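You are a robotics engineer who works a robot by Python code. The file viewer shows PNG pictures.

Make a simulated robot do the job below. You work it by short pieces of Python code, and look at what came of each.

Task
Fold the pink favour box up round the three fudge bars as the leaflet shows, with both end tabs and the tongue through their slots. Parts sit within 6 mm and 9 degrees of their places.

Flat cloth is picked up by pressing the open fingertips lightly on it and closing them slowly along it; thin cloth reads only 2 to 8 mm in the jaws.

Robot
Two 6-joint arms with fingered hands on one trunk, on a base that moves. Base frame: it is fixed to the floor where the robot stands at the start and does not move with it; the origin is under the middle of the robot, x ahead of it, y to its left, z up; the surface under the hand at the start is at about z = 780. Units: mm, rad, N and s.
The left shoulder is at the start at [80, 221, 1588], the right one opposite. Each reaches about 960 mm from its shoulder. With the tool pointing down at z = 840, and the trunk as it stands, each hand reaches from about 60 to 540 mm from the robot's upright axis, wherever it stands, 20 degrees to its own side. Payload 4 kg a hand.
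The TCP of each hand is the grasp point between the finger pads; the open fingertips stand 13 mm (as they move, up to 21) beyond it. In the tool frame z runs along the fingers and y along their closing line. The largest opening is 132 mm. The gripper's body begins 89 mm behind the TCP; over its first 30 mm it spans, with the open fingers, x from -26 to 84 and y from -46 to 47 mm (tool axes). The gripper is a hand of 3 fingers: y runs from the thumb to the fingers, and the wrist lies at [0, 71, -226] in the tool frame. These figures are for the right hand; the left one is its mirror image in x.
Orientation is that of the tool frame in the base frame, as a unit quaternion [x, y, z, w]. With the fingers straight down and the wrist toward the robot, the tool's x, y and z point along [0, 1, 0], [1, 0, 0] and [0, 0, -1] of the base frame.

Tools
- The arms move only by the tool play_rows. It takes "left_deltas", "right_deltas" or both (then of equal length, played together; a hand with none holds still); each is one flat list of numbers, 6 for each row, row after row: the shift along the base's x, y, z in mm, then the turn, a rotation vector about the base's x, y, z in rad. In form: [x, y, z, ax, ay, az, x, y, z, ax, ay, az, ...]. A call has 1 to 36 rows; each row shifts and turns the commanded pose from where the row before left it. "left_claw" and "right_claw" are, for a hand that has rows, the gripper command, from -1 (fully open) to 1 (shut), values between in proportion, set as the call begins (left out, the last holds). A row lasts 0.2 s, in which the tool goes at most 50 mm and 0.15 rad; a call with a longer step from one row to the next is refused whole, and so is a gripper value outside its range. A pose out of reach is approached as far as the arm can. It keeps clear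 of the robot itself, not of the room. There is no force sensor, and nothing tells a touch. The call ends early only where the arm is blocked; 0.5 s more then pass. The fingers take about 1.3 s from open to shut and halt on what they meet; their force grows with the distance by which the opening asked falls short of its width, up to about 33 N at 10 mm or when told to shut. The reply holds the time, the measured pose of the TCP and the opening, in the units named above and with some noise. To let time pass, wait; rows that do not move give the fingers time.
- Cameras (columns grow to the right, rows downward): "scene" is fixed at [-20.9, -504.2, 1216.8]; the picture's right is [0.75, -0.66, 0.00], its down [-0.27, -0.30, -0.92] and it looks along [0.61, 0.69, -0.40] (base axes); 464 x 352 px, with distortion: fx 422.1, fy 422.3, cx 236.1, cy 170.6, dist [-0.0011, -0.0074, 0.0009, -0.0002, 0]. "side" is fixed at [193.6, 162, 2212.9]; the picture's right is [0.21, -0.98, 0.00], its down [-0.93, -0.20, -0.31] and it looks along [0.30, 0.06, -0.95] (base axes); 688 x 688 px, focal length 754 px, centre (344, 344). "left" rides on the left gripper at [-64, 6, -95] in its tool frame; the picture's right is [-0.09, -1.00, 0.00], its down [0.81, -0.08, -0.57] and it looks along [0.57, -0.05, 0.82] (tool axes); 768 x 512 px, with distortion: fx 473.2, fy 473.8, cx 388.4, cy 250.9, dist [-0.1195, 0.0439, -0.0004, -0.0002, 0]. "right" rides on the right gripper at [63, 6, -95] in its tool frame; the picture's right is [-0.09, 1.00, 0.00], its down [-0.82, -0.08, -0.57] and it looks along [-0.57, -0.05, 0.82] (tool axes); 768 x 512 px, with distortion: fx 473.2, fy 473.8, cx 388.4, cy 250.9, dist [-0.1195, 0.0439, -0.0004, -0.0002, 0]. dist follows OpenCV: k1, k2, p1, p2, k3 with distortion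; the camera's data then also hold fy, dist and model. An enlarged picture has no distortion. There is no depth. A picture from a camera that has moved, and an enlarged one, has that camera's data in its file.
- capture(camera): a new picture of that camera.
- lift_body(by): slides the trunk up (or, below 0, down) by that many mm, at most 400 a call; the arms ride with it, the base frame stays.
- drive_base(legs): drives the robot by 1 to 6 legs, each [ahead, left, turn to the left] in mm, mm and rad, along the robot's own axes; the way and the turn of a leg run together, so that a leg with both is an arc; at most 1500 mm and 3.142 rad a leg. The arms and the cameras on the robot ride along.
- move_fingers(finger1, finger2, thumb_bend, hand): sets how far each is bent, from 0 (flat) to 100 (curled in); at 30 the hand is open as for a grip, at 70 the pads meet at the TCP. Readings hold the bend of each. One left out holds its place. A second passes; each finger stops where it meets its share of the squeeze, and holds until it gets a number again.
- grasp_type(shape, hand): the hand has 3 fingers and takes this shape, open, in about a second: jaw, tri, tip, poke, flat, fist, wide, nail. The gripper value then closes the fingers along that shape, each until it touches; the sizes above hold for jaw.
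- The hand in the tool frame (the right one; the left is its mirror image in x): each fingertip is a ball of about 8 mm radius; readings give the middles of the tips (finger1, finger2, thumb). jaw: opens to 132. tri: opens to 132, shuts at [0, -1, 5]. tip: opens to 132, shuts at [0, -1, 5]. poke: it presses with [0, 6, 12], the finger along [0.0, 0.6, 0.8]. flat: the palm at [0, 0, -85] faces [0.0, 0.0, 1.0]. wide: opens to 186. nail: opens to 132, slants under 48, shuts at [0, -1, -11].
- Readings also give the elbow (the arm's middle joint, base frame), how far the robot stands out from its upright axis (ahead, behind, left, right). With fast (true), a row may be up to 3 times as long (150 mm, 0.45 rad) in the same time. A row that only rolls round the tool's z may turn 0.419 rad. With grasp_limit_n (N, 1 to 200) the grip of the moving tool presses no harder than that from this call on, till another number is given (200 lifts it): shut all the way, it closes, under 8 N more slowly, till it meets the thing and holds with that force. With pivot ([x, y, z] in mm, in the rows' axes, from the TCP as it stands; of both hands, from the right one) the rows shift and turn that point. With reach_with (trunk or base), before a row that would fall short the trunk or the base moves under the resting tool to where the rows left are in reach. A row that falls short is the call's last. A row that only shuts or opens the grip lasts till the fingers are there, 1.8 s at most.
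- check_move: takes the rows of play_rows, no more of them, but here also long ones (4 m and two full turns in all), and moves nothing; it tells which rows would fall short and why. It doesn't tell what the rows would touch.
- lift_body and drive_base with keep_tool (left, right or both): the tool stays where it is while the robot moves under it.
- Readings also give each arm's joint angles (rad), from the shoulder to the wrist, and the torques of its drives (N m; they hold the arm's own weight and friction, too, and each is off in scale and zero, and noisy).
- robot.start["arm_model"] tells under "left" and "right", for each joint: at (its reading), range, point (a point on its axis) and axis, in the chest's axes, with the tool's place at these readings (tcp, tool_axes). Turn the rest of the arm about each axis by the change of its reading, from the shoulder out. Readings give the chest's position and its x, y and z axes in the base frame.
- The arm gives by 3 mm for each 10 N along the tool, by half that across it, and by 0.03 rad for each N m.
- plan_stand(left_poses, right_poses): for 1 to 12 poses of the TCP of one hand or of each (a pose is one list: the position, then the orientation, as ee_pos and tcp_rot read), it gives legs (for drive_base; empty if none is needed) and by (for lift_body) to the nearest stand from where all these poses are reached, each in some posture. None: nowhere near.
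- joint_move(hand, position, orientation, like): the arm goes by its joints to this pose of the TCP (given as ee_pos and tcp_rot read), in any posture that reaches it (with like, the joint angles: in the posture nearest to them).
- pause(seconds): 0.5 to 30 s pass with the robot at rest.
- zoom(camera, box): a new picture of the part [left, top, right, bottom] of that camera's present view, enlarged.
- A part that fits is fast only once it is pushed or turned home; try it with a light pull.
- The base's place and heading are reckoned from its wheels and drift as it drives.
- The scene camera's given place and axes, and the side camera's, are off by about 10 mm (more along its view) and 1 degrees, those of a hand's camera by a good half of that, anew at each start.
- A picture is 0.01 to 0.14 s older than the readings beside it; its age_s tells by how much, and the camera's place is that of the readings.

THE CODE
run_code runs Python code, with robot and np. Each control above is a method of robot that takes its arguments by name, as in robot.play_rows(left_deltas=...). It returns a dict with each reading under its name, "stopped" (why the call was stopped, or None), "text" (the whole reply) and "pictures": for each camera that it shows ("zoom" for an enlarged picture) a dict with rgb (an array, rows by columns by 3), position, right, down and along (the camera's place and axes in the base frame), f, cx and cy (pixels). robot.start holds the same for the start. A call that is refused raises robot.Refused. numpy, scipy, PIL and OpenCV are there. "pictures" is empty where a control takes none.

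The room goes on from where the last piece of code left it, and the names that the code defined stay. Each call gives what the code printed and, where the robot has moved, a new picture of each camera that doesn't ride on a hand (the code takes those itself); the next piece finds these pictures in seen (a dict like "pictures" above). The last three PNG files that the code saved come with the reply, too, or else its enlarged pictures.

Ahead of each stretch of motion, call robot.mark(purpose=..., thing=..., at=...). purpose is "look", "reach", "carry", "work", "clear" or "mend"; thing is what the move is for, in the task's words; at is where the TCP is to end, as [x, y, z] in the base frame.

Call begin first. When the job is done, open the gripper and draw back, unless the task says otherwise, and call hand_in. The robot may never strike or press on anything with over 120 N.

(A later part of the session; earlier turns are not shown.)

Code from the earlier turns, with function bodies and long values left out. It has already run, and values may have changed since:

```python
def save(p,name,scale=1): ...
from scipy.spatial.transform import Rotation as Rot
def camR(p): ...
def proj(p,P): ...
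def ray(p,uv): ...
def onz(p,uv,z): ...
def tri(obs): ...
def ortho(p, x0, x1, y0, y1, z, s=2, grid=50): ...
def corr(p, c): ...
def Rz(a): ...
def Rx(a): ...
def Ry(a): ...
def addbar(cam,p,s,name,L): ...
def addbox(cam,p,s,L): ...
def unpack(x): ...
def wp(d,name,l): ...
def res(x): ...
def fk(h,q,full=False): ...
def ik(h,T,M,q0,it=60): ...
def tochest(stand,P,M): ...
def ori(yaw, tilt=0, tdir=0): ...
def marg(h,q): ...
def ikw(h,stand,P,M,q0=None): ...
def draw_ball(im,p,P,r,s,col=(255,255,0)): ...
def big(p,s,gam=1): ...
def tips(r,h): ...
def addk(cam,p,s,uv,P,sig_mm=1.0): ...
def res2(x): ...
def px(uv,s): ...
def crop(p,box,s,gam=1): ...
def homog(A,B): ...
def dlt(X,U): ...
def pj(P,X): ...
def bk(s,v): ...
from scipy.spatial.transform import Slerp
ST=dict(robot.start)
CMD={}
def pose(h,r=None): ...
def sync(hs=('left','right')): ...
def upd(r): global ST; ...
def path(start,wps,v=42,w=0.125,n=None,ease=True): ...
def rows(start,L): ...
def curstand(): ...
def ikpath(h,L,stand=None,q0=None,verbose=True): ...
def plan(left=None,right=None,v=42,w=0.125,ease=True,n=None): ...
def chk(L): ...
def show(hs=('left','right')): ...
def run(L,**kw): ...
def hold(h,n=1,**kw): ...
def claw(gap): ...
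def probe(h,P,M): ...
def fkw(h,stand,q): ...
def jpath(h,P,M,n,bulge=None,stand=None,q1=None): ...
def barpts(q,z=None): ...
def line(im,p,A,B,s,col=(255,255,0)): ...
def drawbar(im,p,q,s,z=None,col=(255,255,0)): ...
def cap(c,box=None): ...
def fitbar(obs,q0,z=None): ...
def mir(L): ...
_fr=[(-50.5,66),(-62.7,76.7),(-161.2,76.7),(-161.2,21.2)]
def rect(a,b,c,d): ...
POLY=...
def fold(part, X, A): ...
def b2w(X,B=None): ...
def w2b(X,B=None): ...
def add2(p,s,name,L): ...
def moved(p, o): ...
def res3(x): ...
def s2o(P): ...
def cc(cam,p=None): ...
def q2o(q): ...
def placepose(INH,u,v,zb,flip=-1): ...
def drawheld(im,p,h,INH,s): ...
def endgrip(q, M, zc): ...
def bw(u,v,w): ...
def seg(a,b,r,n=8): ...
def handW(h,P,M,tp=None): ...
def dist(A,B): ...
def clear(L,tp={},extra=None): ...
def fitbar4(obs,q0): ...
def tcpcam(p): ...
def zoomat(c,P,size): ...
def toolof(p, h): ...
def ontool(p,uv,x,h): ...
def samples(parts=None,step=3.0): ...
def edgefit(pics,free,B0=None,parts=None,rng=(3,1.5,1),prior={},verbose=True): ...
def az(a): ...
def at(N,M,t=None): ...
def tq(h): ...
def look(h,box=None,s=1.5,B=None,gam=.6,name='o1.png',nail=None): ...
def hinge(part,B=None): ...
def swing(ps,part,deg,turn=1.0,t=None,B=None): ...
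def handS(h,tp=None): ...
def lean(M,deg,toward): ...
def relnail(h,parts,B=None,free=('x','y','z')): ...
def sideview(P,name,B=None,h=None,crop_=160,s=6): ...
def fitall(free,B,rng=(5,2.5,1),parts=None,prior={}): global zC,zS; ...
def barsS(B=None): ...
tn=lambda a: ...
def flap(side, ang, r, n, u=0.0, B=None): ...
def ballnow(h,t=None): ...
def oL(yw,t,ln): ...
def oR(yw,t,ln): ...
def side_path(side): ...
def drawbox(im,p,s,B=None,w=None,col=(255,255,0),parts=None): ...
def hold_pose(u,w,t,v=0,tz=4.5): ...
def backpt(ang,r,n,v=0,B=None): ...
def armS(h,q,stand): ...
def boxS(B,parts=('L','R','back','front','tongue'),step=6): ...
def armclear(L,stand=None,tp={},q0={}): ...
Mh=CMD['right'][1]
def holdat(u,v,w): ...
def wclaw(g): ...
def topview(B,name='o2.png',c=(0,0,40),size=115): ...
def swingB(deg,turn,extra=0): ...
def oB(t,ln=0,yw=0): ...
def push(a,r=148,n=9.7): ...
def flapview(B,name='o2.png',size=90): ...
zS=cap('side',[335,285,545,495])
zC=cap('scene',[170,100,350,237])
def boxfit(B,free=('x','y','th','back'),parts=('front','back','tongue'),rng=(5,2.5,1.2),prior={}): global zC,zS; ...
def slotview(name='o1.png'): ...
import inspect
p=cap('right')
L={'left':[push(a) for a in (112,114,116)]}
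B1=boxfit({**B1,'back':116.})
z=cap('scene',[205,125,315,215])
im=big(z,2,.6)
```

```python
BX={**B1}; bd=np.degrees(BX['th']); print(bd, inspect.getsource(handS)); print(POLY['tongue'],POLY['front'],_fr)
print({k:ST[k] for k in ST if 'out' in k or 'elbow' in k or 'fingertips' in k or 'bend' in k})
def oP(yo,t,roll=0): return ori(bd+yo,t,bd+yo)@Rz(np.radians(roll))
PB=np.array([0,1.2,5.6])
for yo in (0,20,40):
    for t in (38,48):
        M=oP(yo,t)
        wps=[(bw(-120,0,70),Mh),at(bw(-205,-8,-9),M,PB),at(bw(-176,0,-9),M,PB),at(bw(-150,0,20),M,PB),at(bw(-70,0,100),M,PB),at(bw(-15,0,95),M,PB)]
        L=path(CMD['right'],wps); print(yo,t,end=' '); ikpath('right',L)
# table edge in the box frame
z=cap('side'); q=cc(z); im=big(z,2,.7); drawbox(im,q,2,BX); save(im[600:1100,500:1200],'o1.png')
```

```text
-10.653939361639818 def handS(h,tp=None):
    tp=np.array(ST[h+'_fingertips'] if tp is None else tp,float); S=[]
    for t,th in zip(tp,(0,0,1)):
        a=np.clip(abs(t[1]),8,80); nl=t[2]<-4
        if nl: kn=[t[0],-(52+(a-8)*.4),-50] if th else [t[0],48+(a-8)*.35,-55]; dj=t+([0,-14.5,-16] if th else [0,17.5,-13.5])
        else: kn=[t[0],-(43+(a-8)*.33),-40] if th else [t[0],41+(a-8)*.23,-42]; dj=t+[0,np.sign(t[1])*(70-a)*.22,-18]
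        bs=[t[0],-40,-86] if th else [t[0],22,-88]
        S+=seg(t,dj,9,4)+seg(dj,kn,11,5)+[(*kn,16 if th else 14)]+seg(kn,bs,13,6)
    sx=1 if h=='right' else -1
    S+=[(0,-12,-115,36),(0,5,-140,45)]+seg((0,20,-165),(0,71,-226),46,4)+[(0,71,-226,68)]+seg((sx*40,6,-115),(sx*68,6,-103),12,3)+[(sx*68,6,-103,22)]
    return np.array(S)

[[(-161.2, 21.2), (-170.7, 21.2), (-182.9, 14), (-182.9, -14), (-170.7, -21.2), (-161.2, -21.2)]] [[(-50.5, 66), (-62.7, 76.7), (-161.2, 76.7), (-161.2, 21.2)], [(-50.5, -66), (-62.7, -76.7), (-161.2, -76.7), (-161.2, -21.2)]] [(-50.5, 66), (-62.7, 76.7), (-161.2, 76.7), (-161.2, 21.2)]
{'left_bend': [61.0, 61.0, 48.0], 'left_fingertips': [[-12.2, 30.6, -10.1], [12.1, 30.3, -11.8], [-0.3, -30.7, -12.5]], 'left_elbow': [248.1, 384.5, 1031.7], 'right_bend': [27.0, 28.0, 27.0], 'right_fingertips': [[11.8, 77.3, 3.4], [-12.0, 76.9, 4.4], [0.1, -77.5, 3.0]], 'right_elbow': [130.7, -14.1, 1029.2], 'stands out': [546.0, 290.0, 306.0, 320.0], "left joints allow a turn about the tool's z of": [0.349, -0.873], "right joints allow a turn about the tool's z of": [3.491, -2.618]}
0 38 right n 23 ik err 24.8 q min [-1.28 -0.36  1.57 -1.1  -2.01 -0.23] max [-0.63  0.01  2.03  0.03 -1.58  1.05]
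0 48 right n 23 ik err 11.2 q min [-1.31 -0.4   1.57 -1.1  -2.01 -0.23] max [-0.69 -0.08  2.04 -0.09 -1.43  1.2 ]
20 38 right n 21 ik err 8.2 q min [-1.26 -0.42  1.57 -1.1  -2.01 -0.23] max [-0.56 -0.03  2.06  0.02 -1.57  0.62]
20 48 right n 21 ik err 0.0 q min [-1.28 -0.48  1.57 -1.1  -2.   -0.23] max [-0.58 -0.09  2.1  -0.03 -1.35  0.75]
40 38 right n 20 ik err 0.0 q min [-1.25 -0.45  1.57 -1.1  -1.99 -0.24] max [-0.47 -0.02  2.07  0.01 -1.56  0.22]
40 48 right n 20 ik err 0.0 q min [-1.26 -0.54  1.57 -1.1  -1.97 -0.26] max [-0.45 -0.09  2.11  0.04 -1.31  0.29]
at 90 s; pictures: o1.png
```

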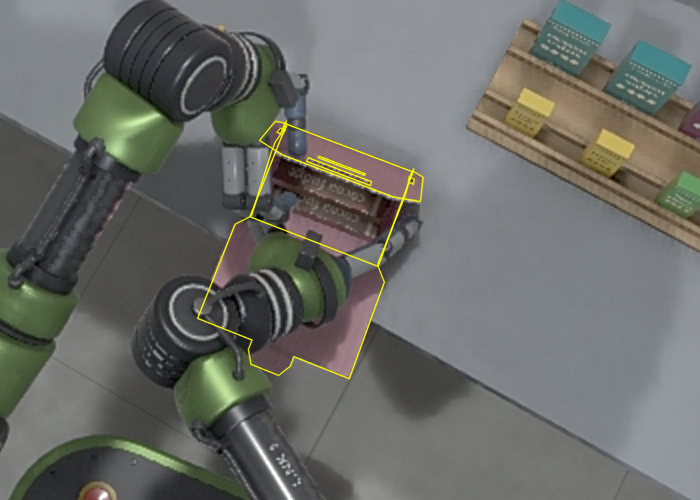

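```python
E=[w2b(onz(q,np.array([(x+500)/2,(y+600)/2]),780.5)) for x,y in((0,113),(200,222),(382,322),(660,476))]
print(np.round(E,1))
kE=np.polyfit([e[1] for e in E],[e[0] for e in E],1); print('edge u=',kE)
def tabled(S):
    # distance of spheres to the table's slab
    X=np.array([w2b(s[:3]) for s in S]); du=np.maximum(np.polyval(kE,X[:,1])-X[:,0],0); dw=np.maximum(X[:,2]+1,0)
    return (np.hypot(du,dw)-S[:,3]).min()
MP=oP(35,48)
TW=[[12,88,1],[-12,88,1],[0,-88,1]]
def Mmix(A,B,f): return Slerp([0,1],Rot.from_matrix([A,B]))(f).as_matrix()
P0=w2b(CMD['right'][0]); print(P0)
wps=[(b2w(P0+[-12,0,4]),Mh),(b2w(P0+[-75,-3,20]),Mmix(Mh,MP,.08)),(bw(-160,-12,62),Mmix(Mh,MP,.5)),at(bw(-208,-20,0),MP,PB)]
L=plan(right=wps); ikpath('right',L['right']); clear(L,{'right':TW}); armclear(L,tp={'right':TW})
S=boxS(BX)
print([round(dist(handW('right',P,M,TW),S)) for P,M in L['right']]); print([round(tabled(handW('right',P,M,TW))) for P,M in L['right']])
chk(L)
```

```text
[[ -43.4  329.1   -0.8]
 [ -72.4  106.5   -0.8]
 [ -98.4  -87.4   -0.8]
 [-137.  -368.7   -0.8]]
edge u= [  0.13 -87.09]
[-13.06  -1.37  50.32]
right n 13 ik err 0.0 q min [-1.15 -0.58  1.58 -1.09 -1.9  -0.24] max [-0.92 -0.08  2.07 -0.04 -1.3   0.33]
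right clear {'star': 86, 'pole': 309, 'yellow': 144, 'teal': 208, 'rack': 136, 'lantern': 538, 'pot': 476, 'other': 28}
arm-arm [26, 25, 29, 37, 47, 52, 56, 62, 72, 83, 96, 109, 115]
[14, 46, 49, 39, 29, 20, 21, 33, 49, 67, 72, 62, 57]
[40, 54, 49, 47, 54, 65, 79, 94, 111, 107, 100, 92, 88]
right n 13 ik err 0.0 q min [-1.15 -0.58  1.58 -1.09 -1.9  -0.24] max [-0.92 -0.08  2.07 -0.04 -1.3   0.33]
every row is in reach
right fingertips at the last pose, as now bent (base frame): [[395.0, 157.0, 837.0], [405.0, 136.0, 837.0], [305.0, 103.0, 722.0]]
at 90 s; pictures: scene, side
```

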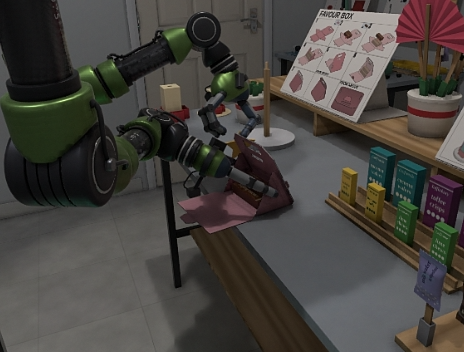

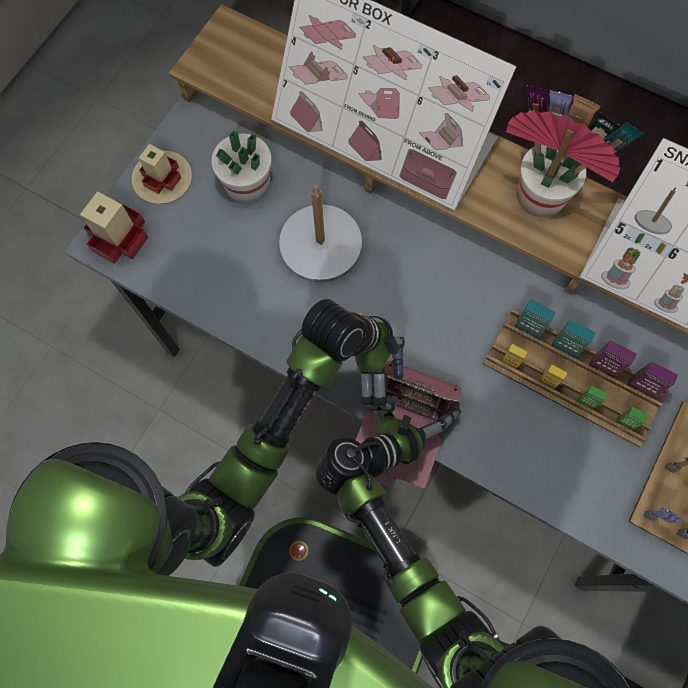

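```python
run({'left':[push(116.9)]})
wps=[(b2w(P0+[-12,0,4]),Mh),(b2w(P0+[-75,-3,22]),Mmix(Mh,MP,.08)),(bw(-160,-12,66),Mmix(Mh,MP,.5)),at(bw(-210,-20,0),MP,PB)]
L=plan(right=wps)
robot.mark(purpose='clear',thing='end flaps of the favour box',at=[float(x) for x in CMD['right'][0]])
hold('right',1,right_claw=wclaw(162))
robot.mark(purpose='reach',thing='tongue of the favour box',at=[float(x) for x in L['right'][-1][0]])
run(L)
r=robot.grasp_type(shape='poke',hand='right'); upd(r); show(['right']); print(ST['right_bend'])
B1=boxfit({**B1,'back':116.5})
z=cap('scene',[150,110,320,240]); save(big(z,2,.6),'o2.png')
look('right',s=1.3,B=B1,name='o1.png')
topview(B1,'o3.png',c=(-90,0,30),size=200)
```

```text
left [531.6 146.6 917.2] err [ 2.02 -3.99 -0.26] rot err [-0.    0.41 -0.32] gap 43.6 tips [[-12.2, 30.6, -10.1], [12.1, 30.3, -11.8], [-0.3, -30.7, -12.5]] q [-0.204, 0.017, 0.0, 1.943, 0.291, -1.473, -2.613]
right [550.4 107.4 830.7] err [ 0.23 -0.6  -0.92] rot err [ 0.06 -0.07 -0.14] gap 162.0 tips [[11.7, 89.2, -4.1], [-11.7, 89.0, -3.8], [-0.1, -89.9, -5.9]] q [-0.942, -0.051, 0.0, 1.518, -1.112, -1.667, -0.248]
right [348.7 124.5 782.5] err [ 0.04  0.45 -0.66] rot err [-0.06  0.09  0.04] gap 162.1 tips [[11.7, 89.2, -4.1], [-11.7, 89.0, -3.8], [-0.1, -89.9, -5.9]] q [-0.909, -0.579, 0.0, 2.011, -0.044, -1.3, 0.297]
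right [348.8 124.6 782.3] err [ 0.14  0.55 -0.86] rot err [-0.06  0.09  0.04] gap 0.0 tips [[12.1, 13.4, -19.7], [-11.3, 14.3, -20.5], [-0.3, 26.2, -12.1]] q [-0.909, -0.578, 0.0, 2.011, -0.042, -1.3, 0.297]
[74.0, 74.0, 71.0]
fit {'x': 562.62, 'y': 107.27, 'th': -10.43, 'back': 116.92} n [322, 244] med 0.19
at 98 s; pictures: scene, side, o2.png, o1.png, o3.png
```

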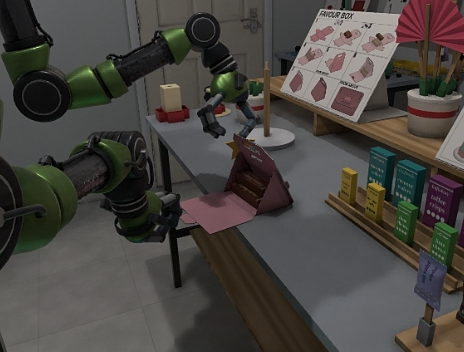

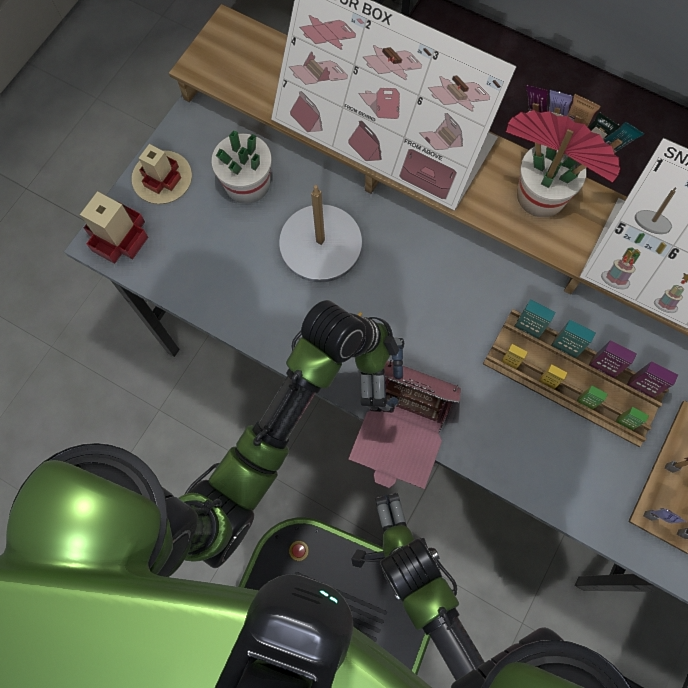

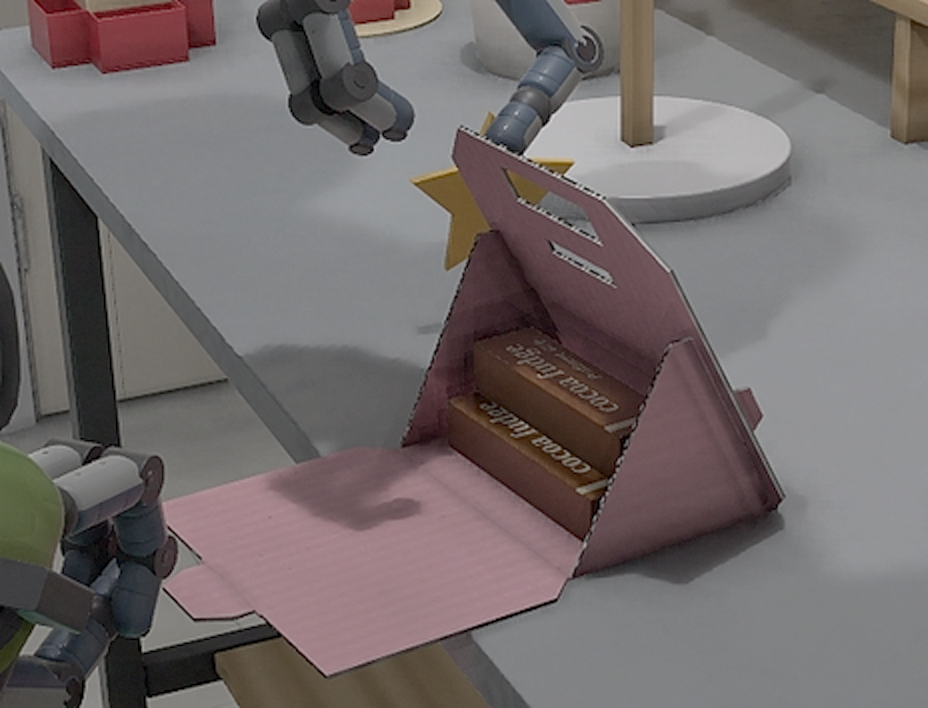

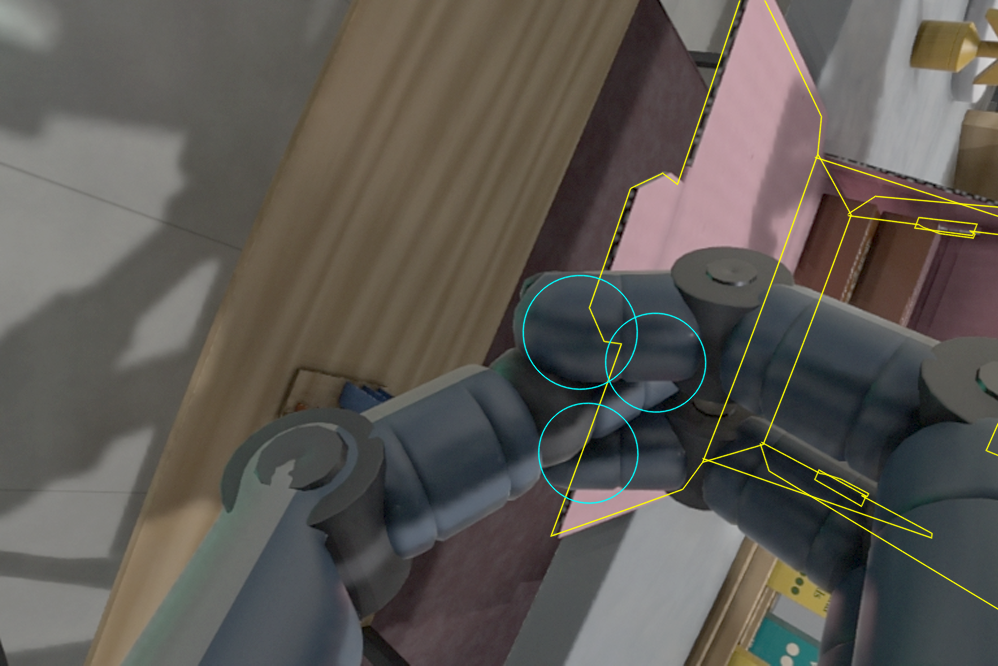

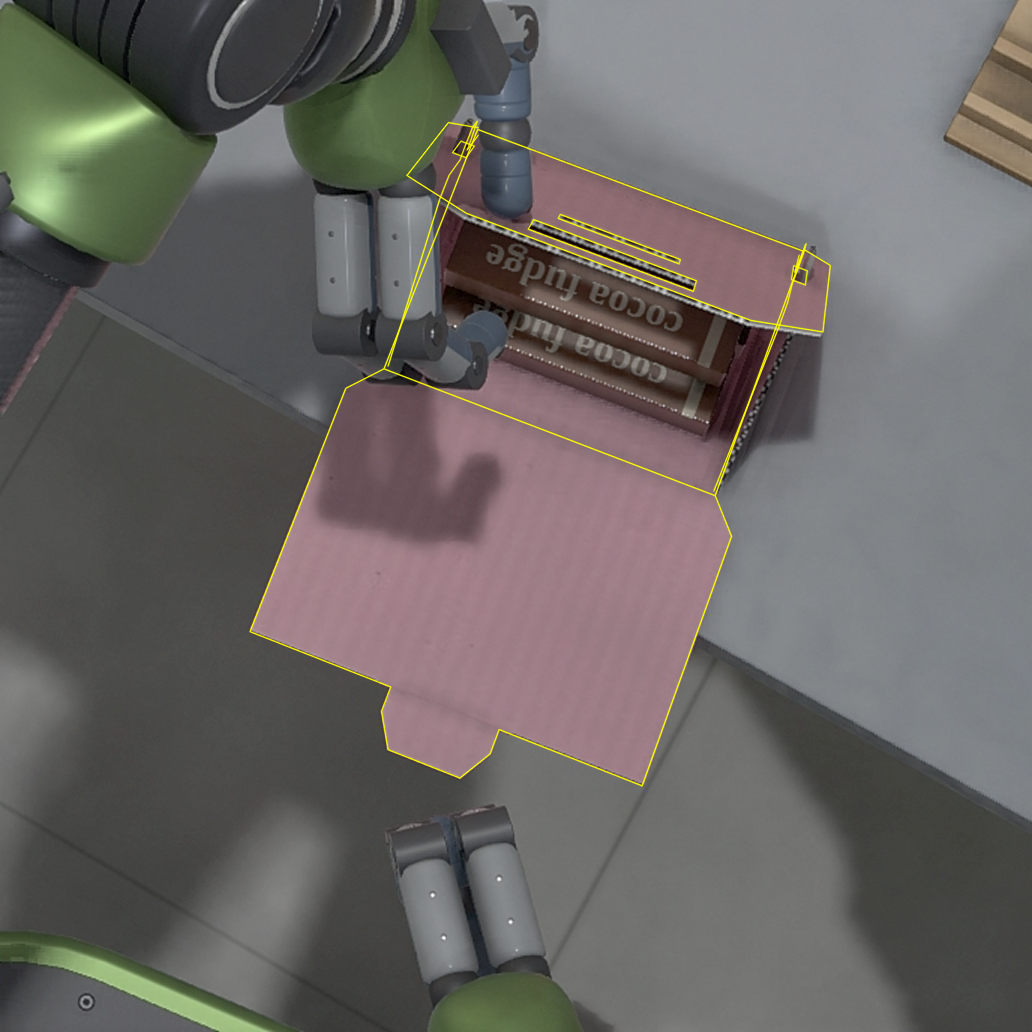

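```python
print(r['text'])
r2=robot.capture(camera='right'); print(r2['text'])
z=zoomat('scene',CMD['right'][0]+[-25,-10,25],110); save(big(z,2,.5),'o2.png')
```

```text
time_s: 97.6
left_ee_pos: [531.4, 146.3, 917.0]
left_tcp_rot: [-0.644, 0.703, -0.031, -0.3]
left_finger_gap: 43.9
left_shape: nail
left_bend: [61.0, 61.0, 48.0]
left_fingertips: [[-12.2, 30.6, -10.1], [12.1, 30.3, -11.8], [-0.3, -30.7, -12.5]]
left_joint angles: [-0.202, 0.017, 0.0, 1.941, 0.291, -1.473, -2.615]
left_joint torques: [0.32, 8.77, 0.65, 8.05, 0.5, 0.23, 0.14]
left_elbow: [245.8, 387.7, 1031.4]
right_ee_pos: [348.8, 124.6, 782.3]
right_tcp_rot: [0.495, 0.768, 0.341, 0.22]
right_finger_gap: 0.0
right_shape: poke
right_bend: [74.0, 74.0, 71.0]
right_fingertips: [[12.1, 13.4, -19.7], [-11.3, 14.3, -20.5], [-0.3, 26.2, -12.1]]
right_joint angles: [-0.909, -0.578, 0.0, 2.011, -0.042, -1.3, 0.297]
right_joint torques: [0.11, -3.13, 0.35, 7.14, -0.33, 0.61, 0.15]
right_elbow: [-11.2, -145.6, 1071.4]
trunk travel left (down, up): [-659.0, 181.0]
robot x, y, heading: [82.9, 201.1, -0.199]
stands out: [545.0, 290.0, 305.0, 437.0]
chest position: [82.9, 202.4, 1407.4]
chest axes: [[0.9807, -0.1955, -0.001], [0.1955, 0.9807, 0.0003], [0.001, -0.0005, 1.0]]
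taken
at 98 s; pictures: o2.png
```

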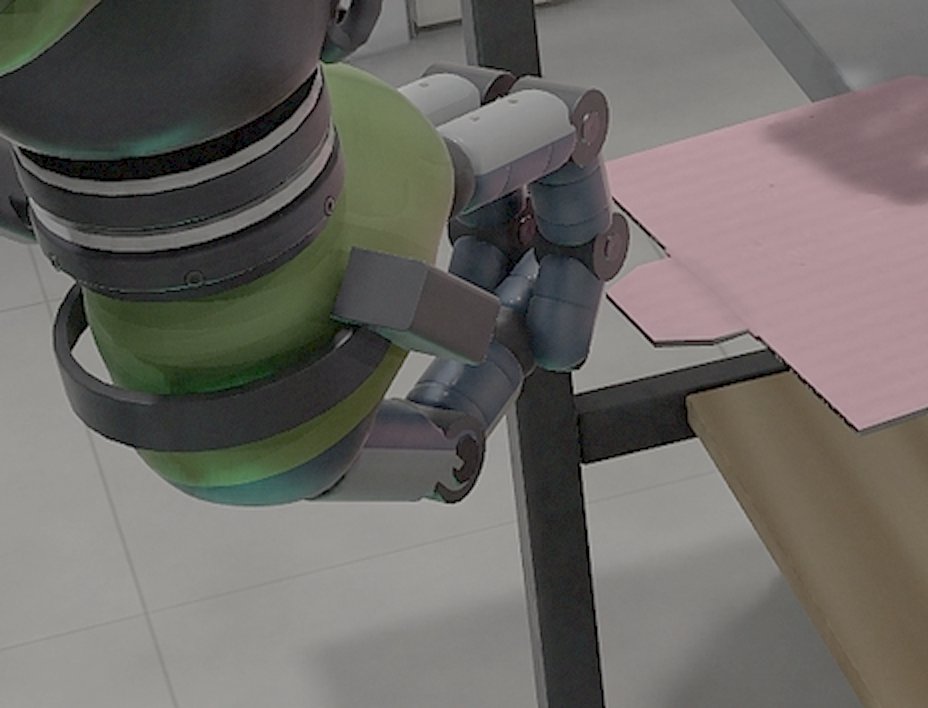

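```python
robot.mark(purpose='mend',thing='poking finger for the tongue (thumb caught between the fingers)',at=[float(x) for x in CMD['right'][0]])
r=robot.move_fingers(thumb_bend=55,hand='right'); upd(r); show(['right']); print(ST['right_bend'],ST['right_shape'])
p=cap('right'); save(big(p,1.3,.6),'o1.png')
z=zoomat('scene',CMD['right'][0]+[-25,-10,25],110); save(big(z,2,.5),'o2.png')
```

```text
right [348.8 124.6 782.3] err [ 0.14  0.55 -0.86] rot err [-0.06  0.09  0.04] gap 2.6 tips [[12.1, 10.9, -24.4], [-12.6, 10.5, -23.6], [0.5, 21.7, -16.7]] q [-0.909, -0.578, 0.0, 2.011, -0.042, -1.3, 0.297]
[77.0, 77.0, 92.0] fingers
at 99 s; pictures: scene, side, o1.png, o2.png
```

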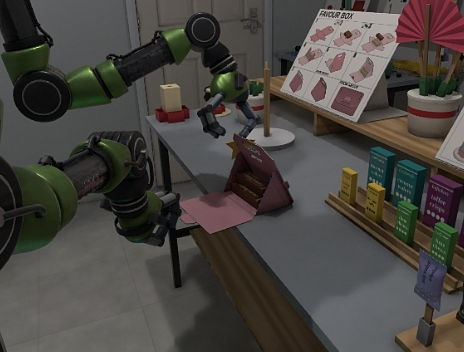

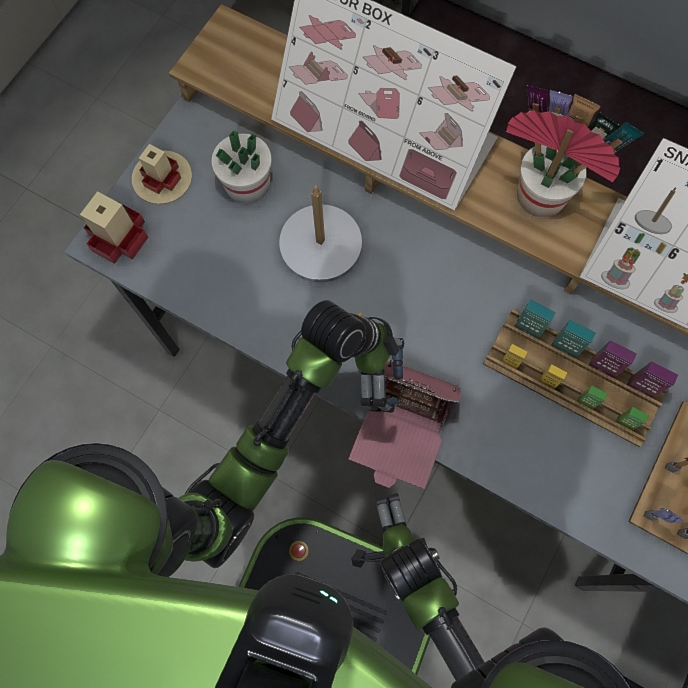

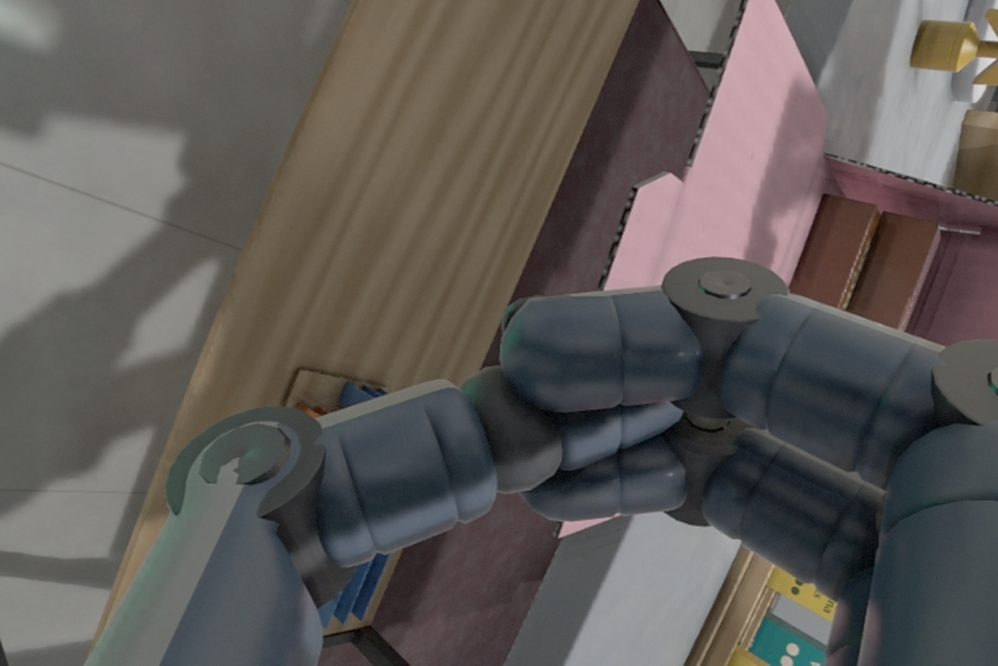

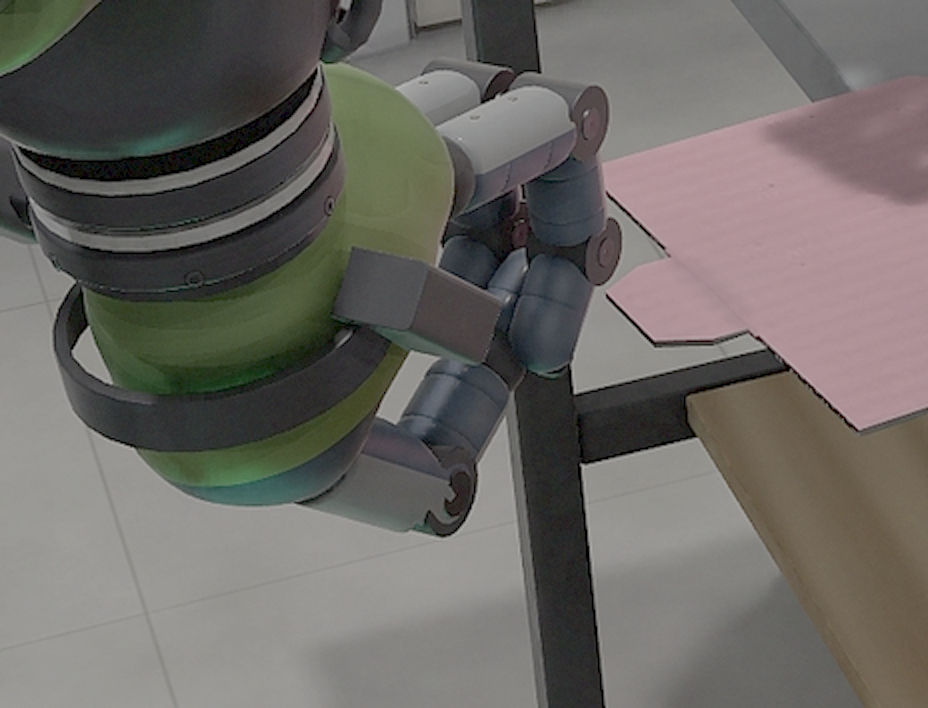

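```python
r=robot.move_fingers(finger1=52,finger2=52,thumb_bend=55,hand='right'); upd(r); show(['right']); print(ST['right_bend'],ST['right_shape'])
p=cap('right'); save(big(p,1.3,.6),'o1.png')
```

```text
right [348.8 124.6 782.3] err [ 0.14  0.55 -0.86] rot err [-0.06  0.09  0.04] gap 0.1 tips [[12.5, 3.2, -13.3], [-12.2, 4.0, -12.8], [-0.1, 11.8, -9.2]] q [-0.909, -0.578, 0.0, 2.011, -0.042, -1.3, 0.297]
[77.0, 77.0, 86.0] fingers
at 100 s; pictures: scene, side, o1.png
```

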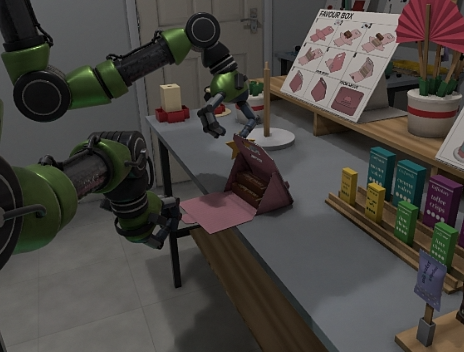

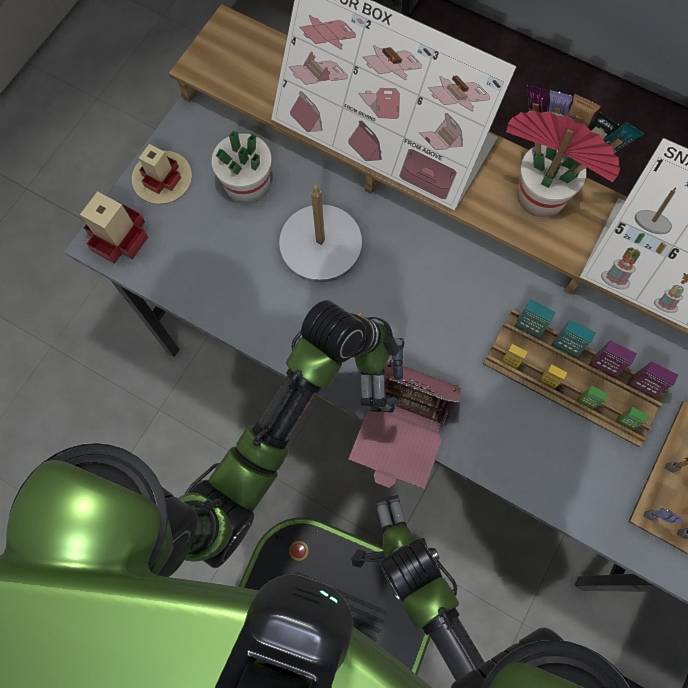

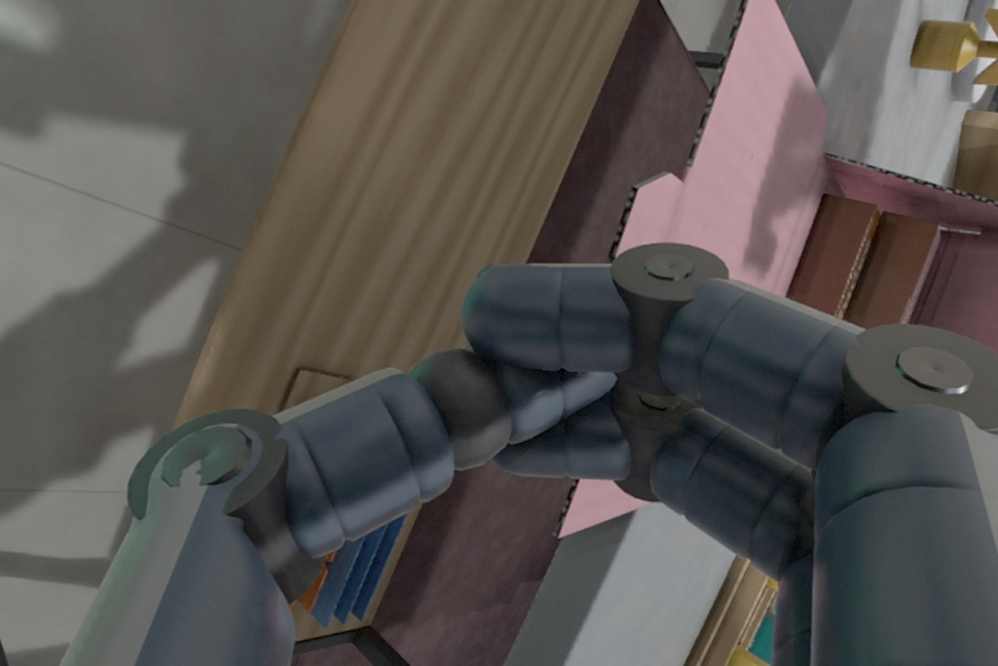

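```python
r=robot.grasp_type(shape='jaw',hand='right'); upd(r); show(['right']); print(ST['right_bend'],ST['right_shape'])
p=cap('right'); save(big(p,1.3,.6),'o1.png')
```

```text
right [348.8 124.6 782.3] err [ 0.14  0.55 -0.86] rot err [-0.06  0.09  0.04] gap 131.6 tips [[12.1, 71.5, 5.8], [-12.3, 72.5, 5.9], [-0.1, -72.9, 5.3]] q [-0.909, -0.578, 0.0, 2.011, -0.042, -1.3, 0.297]
[31.0, 31.0, 29.0] jaw
at 101 s; pictures: scene, side, o1.png
```

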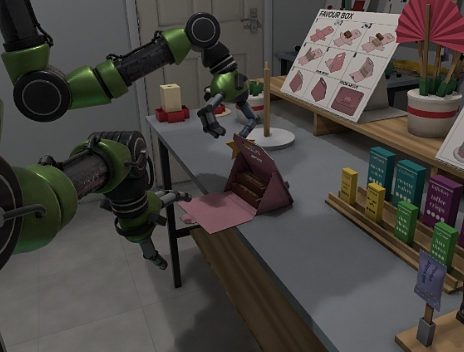

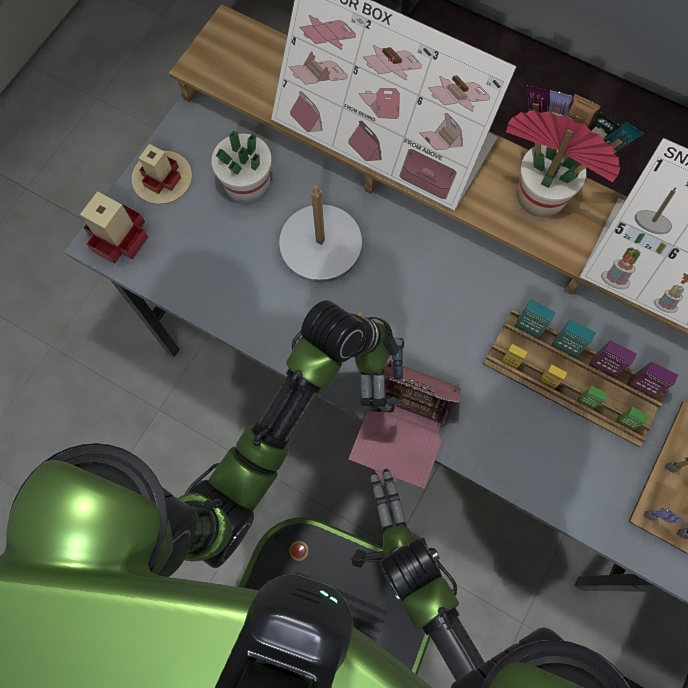

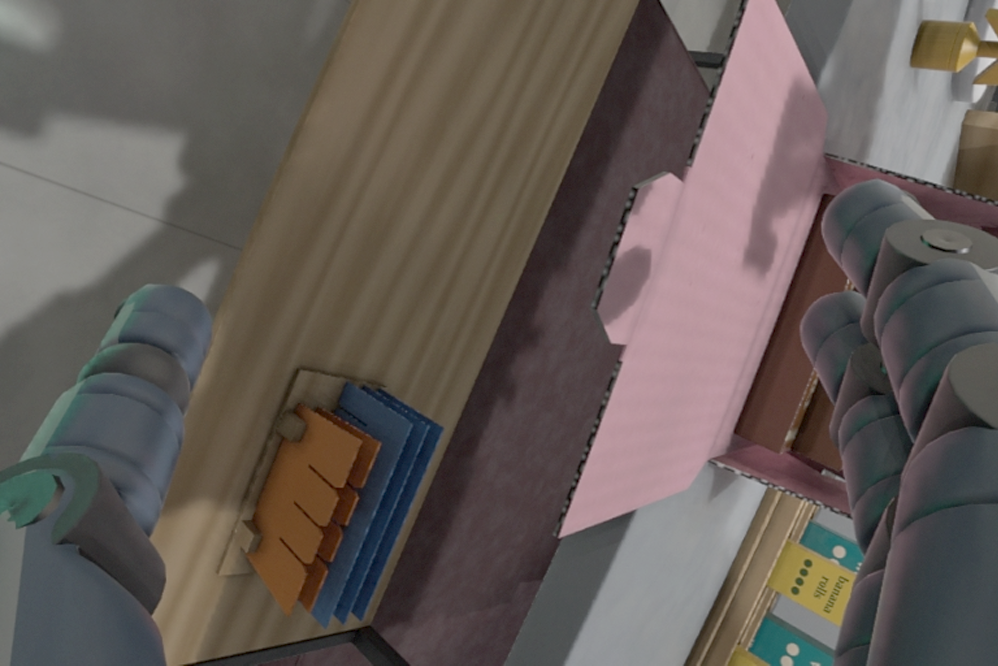

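```python
r=robot.move_fingers(finger1=100,finger2=100,thumb_bend=52,hand='right'); upd(r); show(['right']); print(ST['right_bend'],ST['right_shape'])
look('right',s=1.3,B=B1,name='o1.png')
z=zoomat('scene',CMD['right'][0]+[-25,-10,10],110); save(big(z,2,.5),'o2.png')
```

```text
right [348.8 124.6 782.3] err [ 0.14  0.55 -0.86] rot err [-0.06  0.09  0.04] gap 18.7 tips [[12.8, -8.4, -4.0], [-11.7, -8.2, -4.2], [-0.3, -39.0, 4.8]] q [-0.909, -0.578, 0.0, 2.011, -0.042, -1.3, 0.297]
[78.0, 78.0, 52.0] fingers
at 103 s; pictures: scene, side, o1.png, o2.png
```

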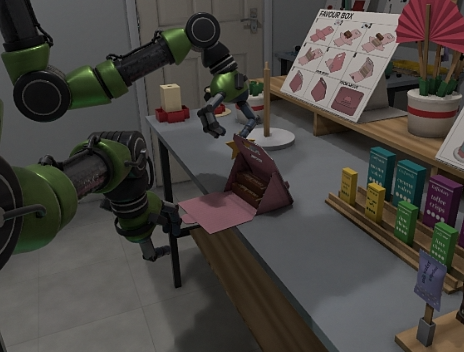

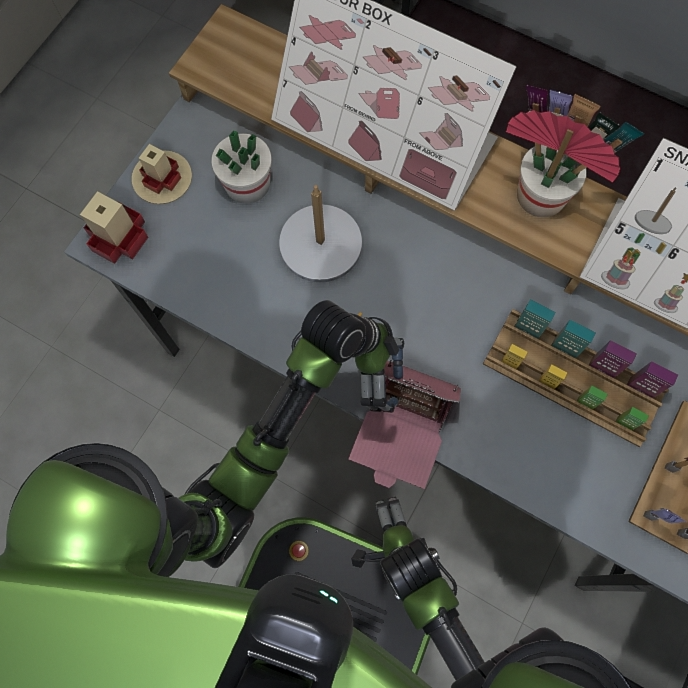

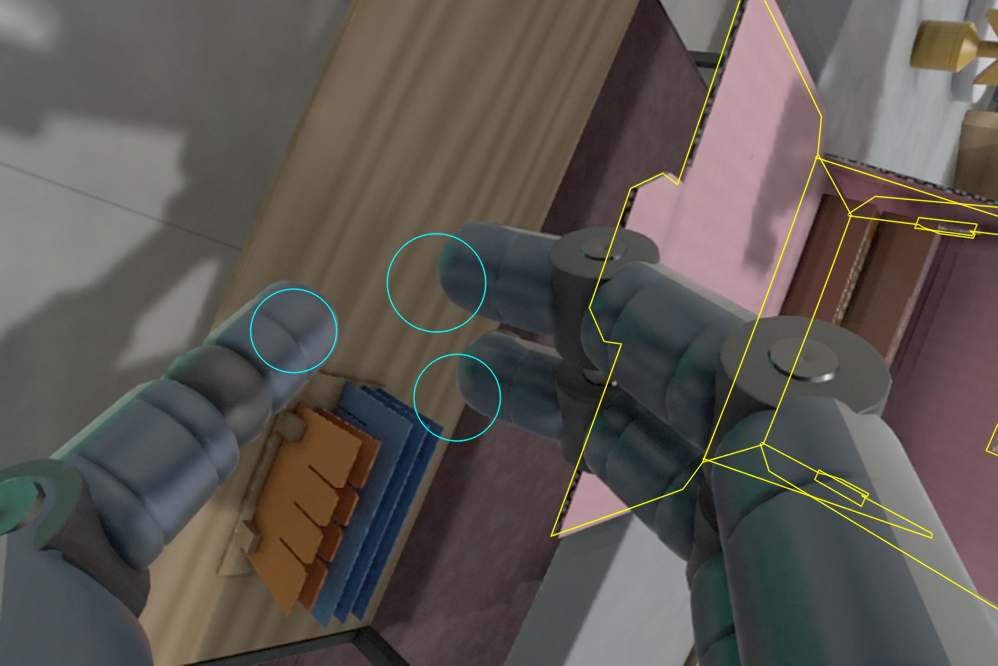

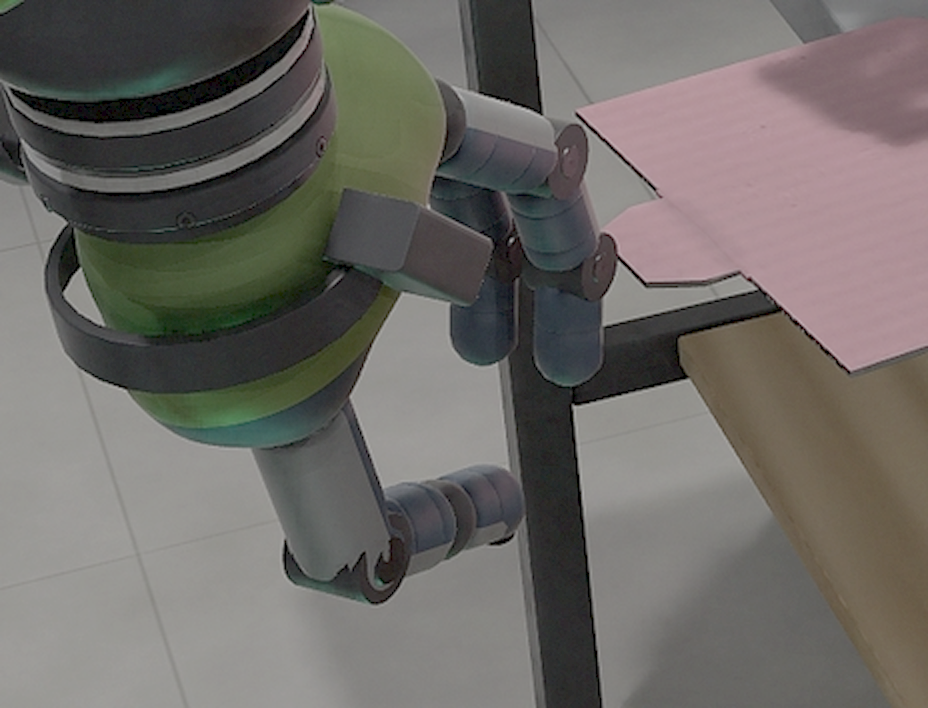

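```python
look('right',s=1.3,B=B1,name='o1.png')
z=zoomat('scene',CMD['right'][0]+[-25,-10,10],110); save(big(z,2,.5),'o2.png')
```

```text
at 103 s; pictures: o1.png, o2.png
```

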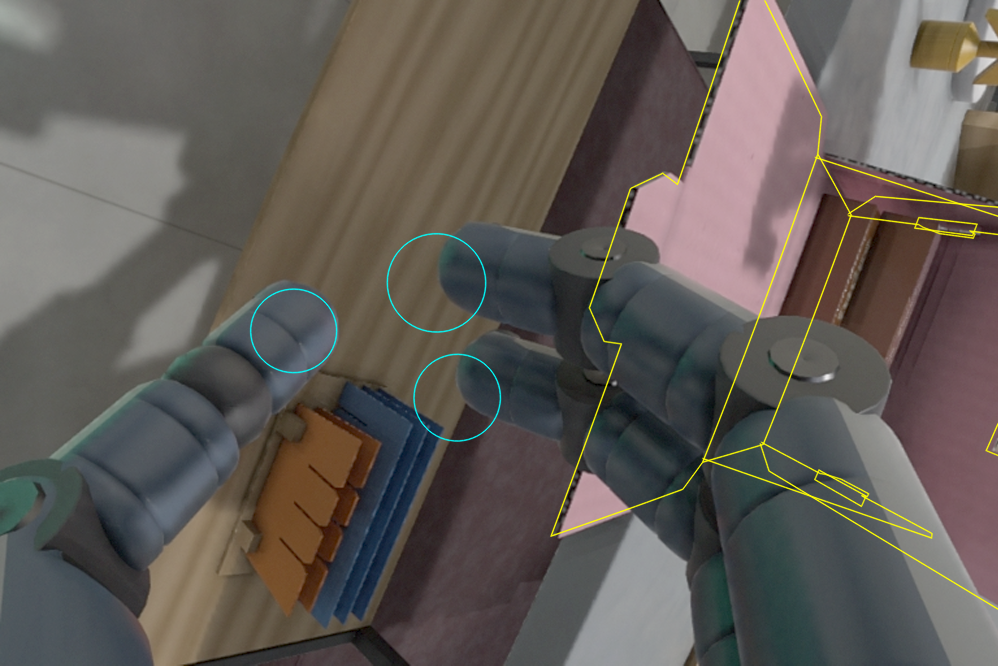

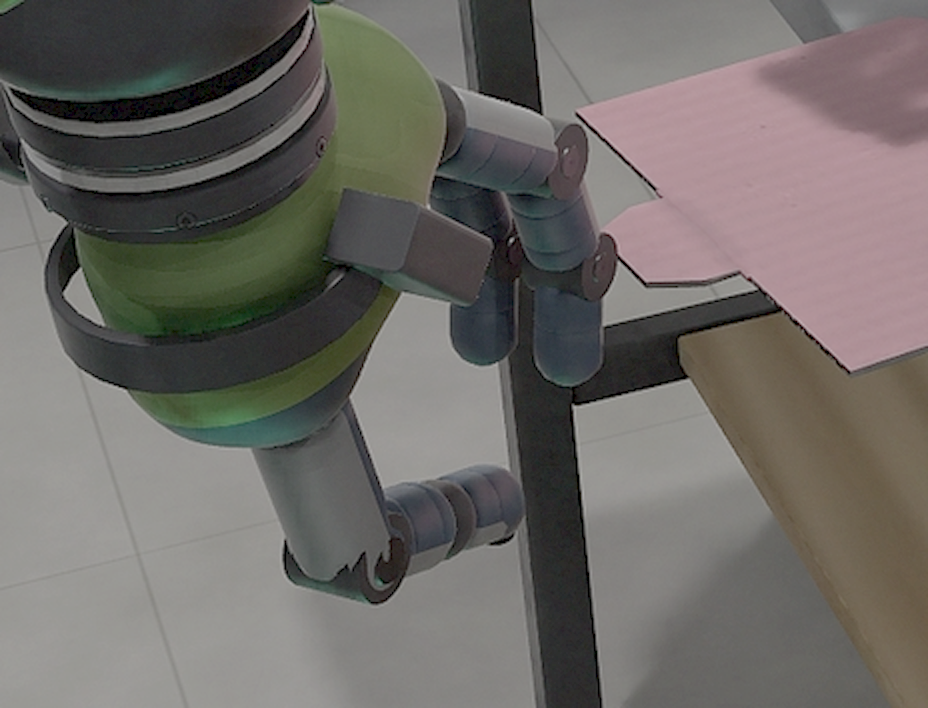

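```python
robot.mark(purpose='clear',thing='back panel of the favour box',at=[float(x) for x in push(113,151)[0]])
run({'left':[push(115.5,149),push(113,151)]}); show(['right']); print(ST['right_bend'])
B2=boxfit({**B1,'back':115.5})
look('right',s=1.3,B=B2,name='o1.png')
z=cap('scene',[150,110,320,240]); save(big(z,2,.6),'o2.png')
topview(B2,'o3.png')
```

```text
left [538.7 144.2 922.5] err [ 1.03 -4.86 -1.37] rot err [ 0.03  0.41 -0.24] gap 43.8 tips [[-12.2, 30.6, -10.1], [12.1, 30.3, -11.8], [-0.3, -30.7, -12.5]] q [-0.202, 0.042, 0.0, 1.927, 0.291, -1.485, -2.611]
right [348.9 124.6 782.3] err [ 0.24  0.55 -0.86] rot err [-0.06  0.09  0.04] gap 26.2 tips [[11.8, -23.9, -31.9], [-12.3, -22.7, -32.1], [-0.3, -39.0, 4.8]] q [-0.909, -0.578, 0.0, 2.011, -0.042, -1.3, 0.297]
[94.0, 94.0, 52.0]
fit {'x': 562.6, 'y': 107.32, 'th': -10.4, 'back': 113.37} n [297, 275] med 0.19
at 104 s; pictures: scene, side, o1.png, o2.png, o3.png
```

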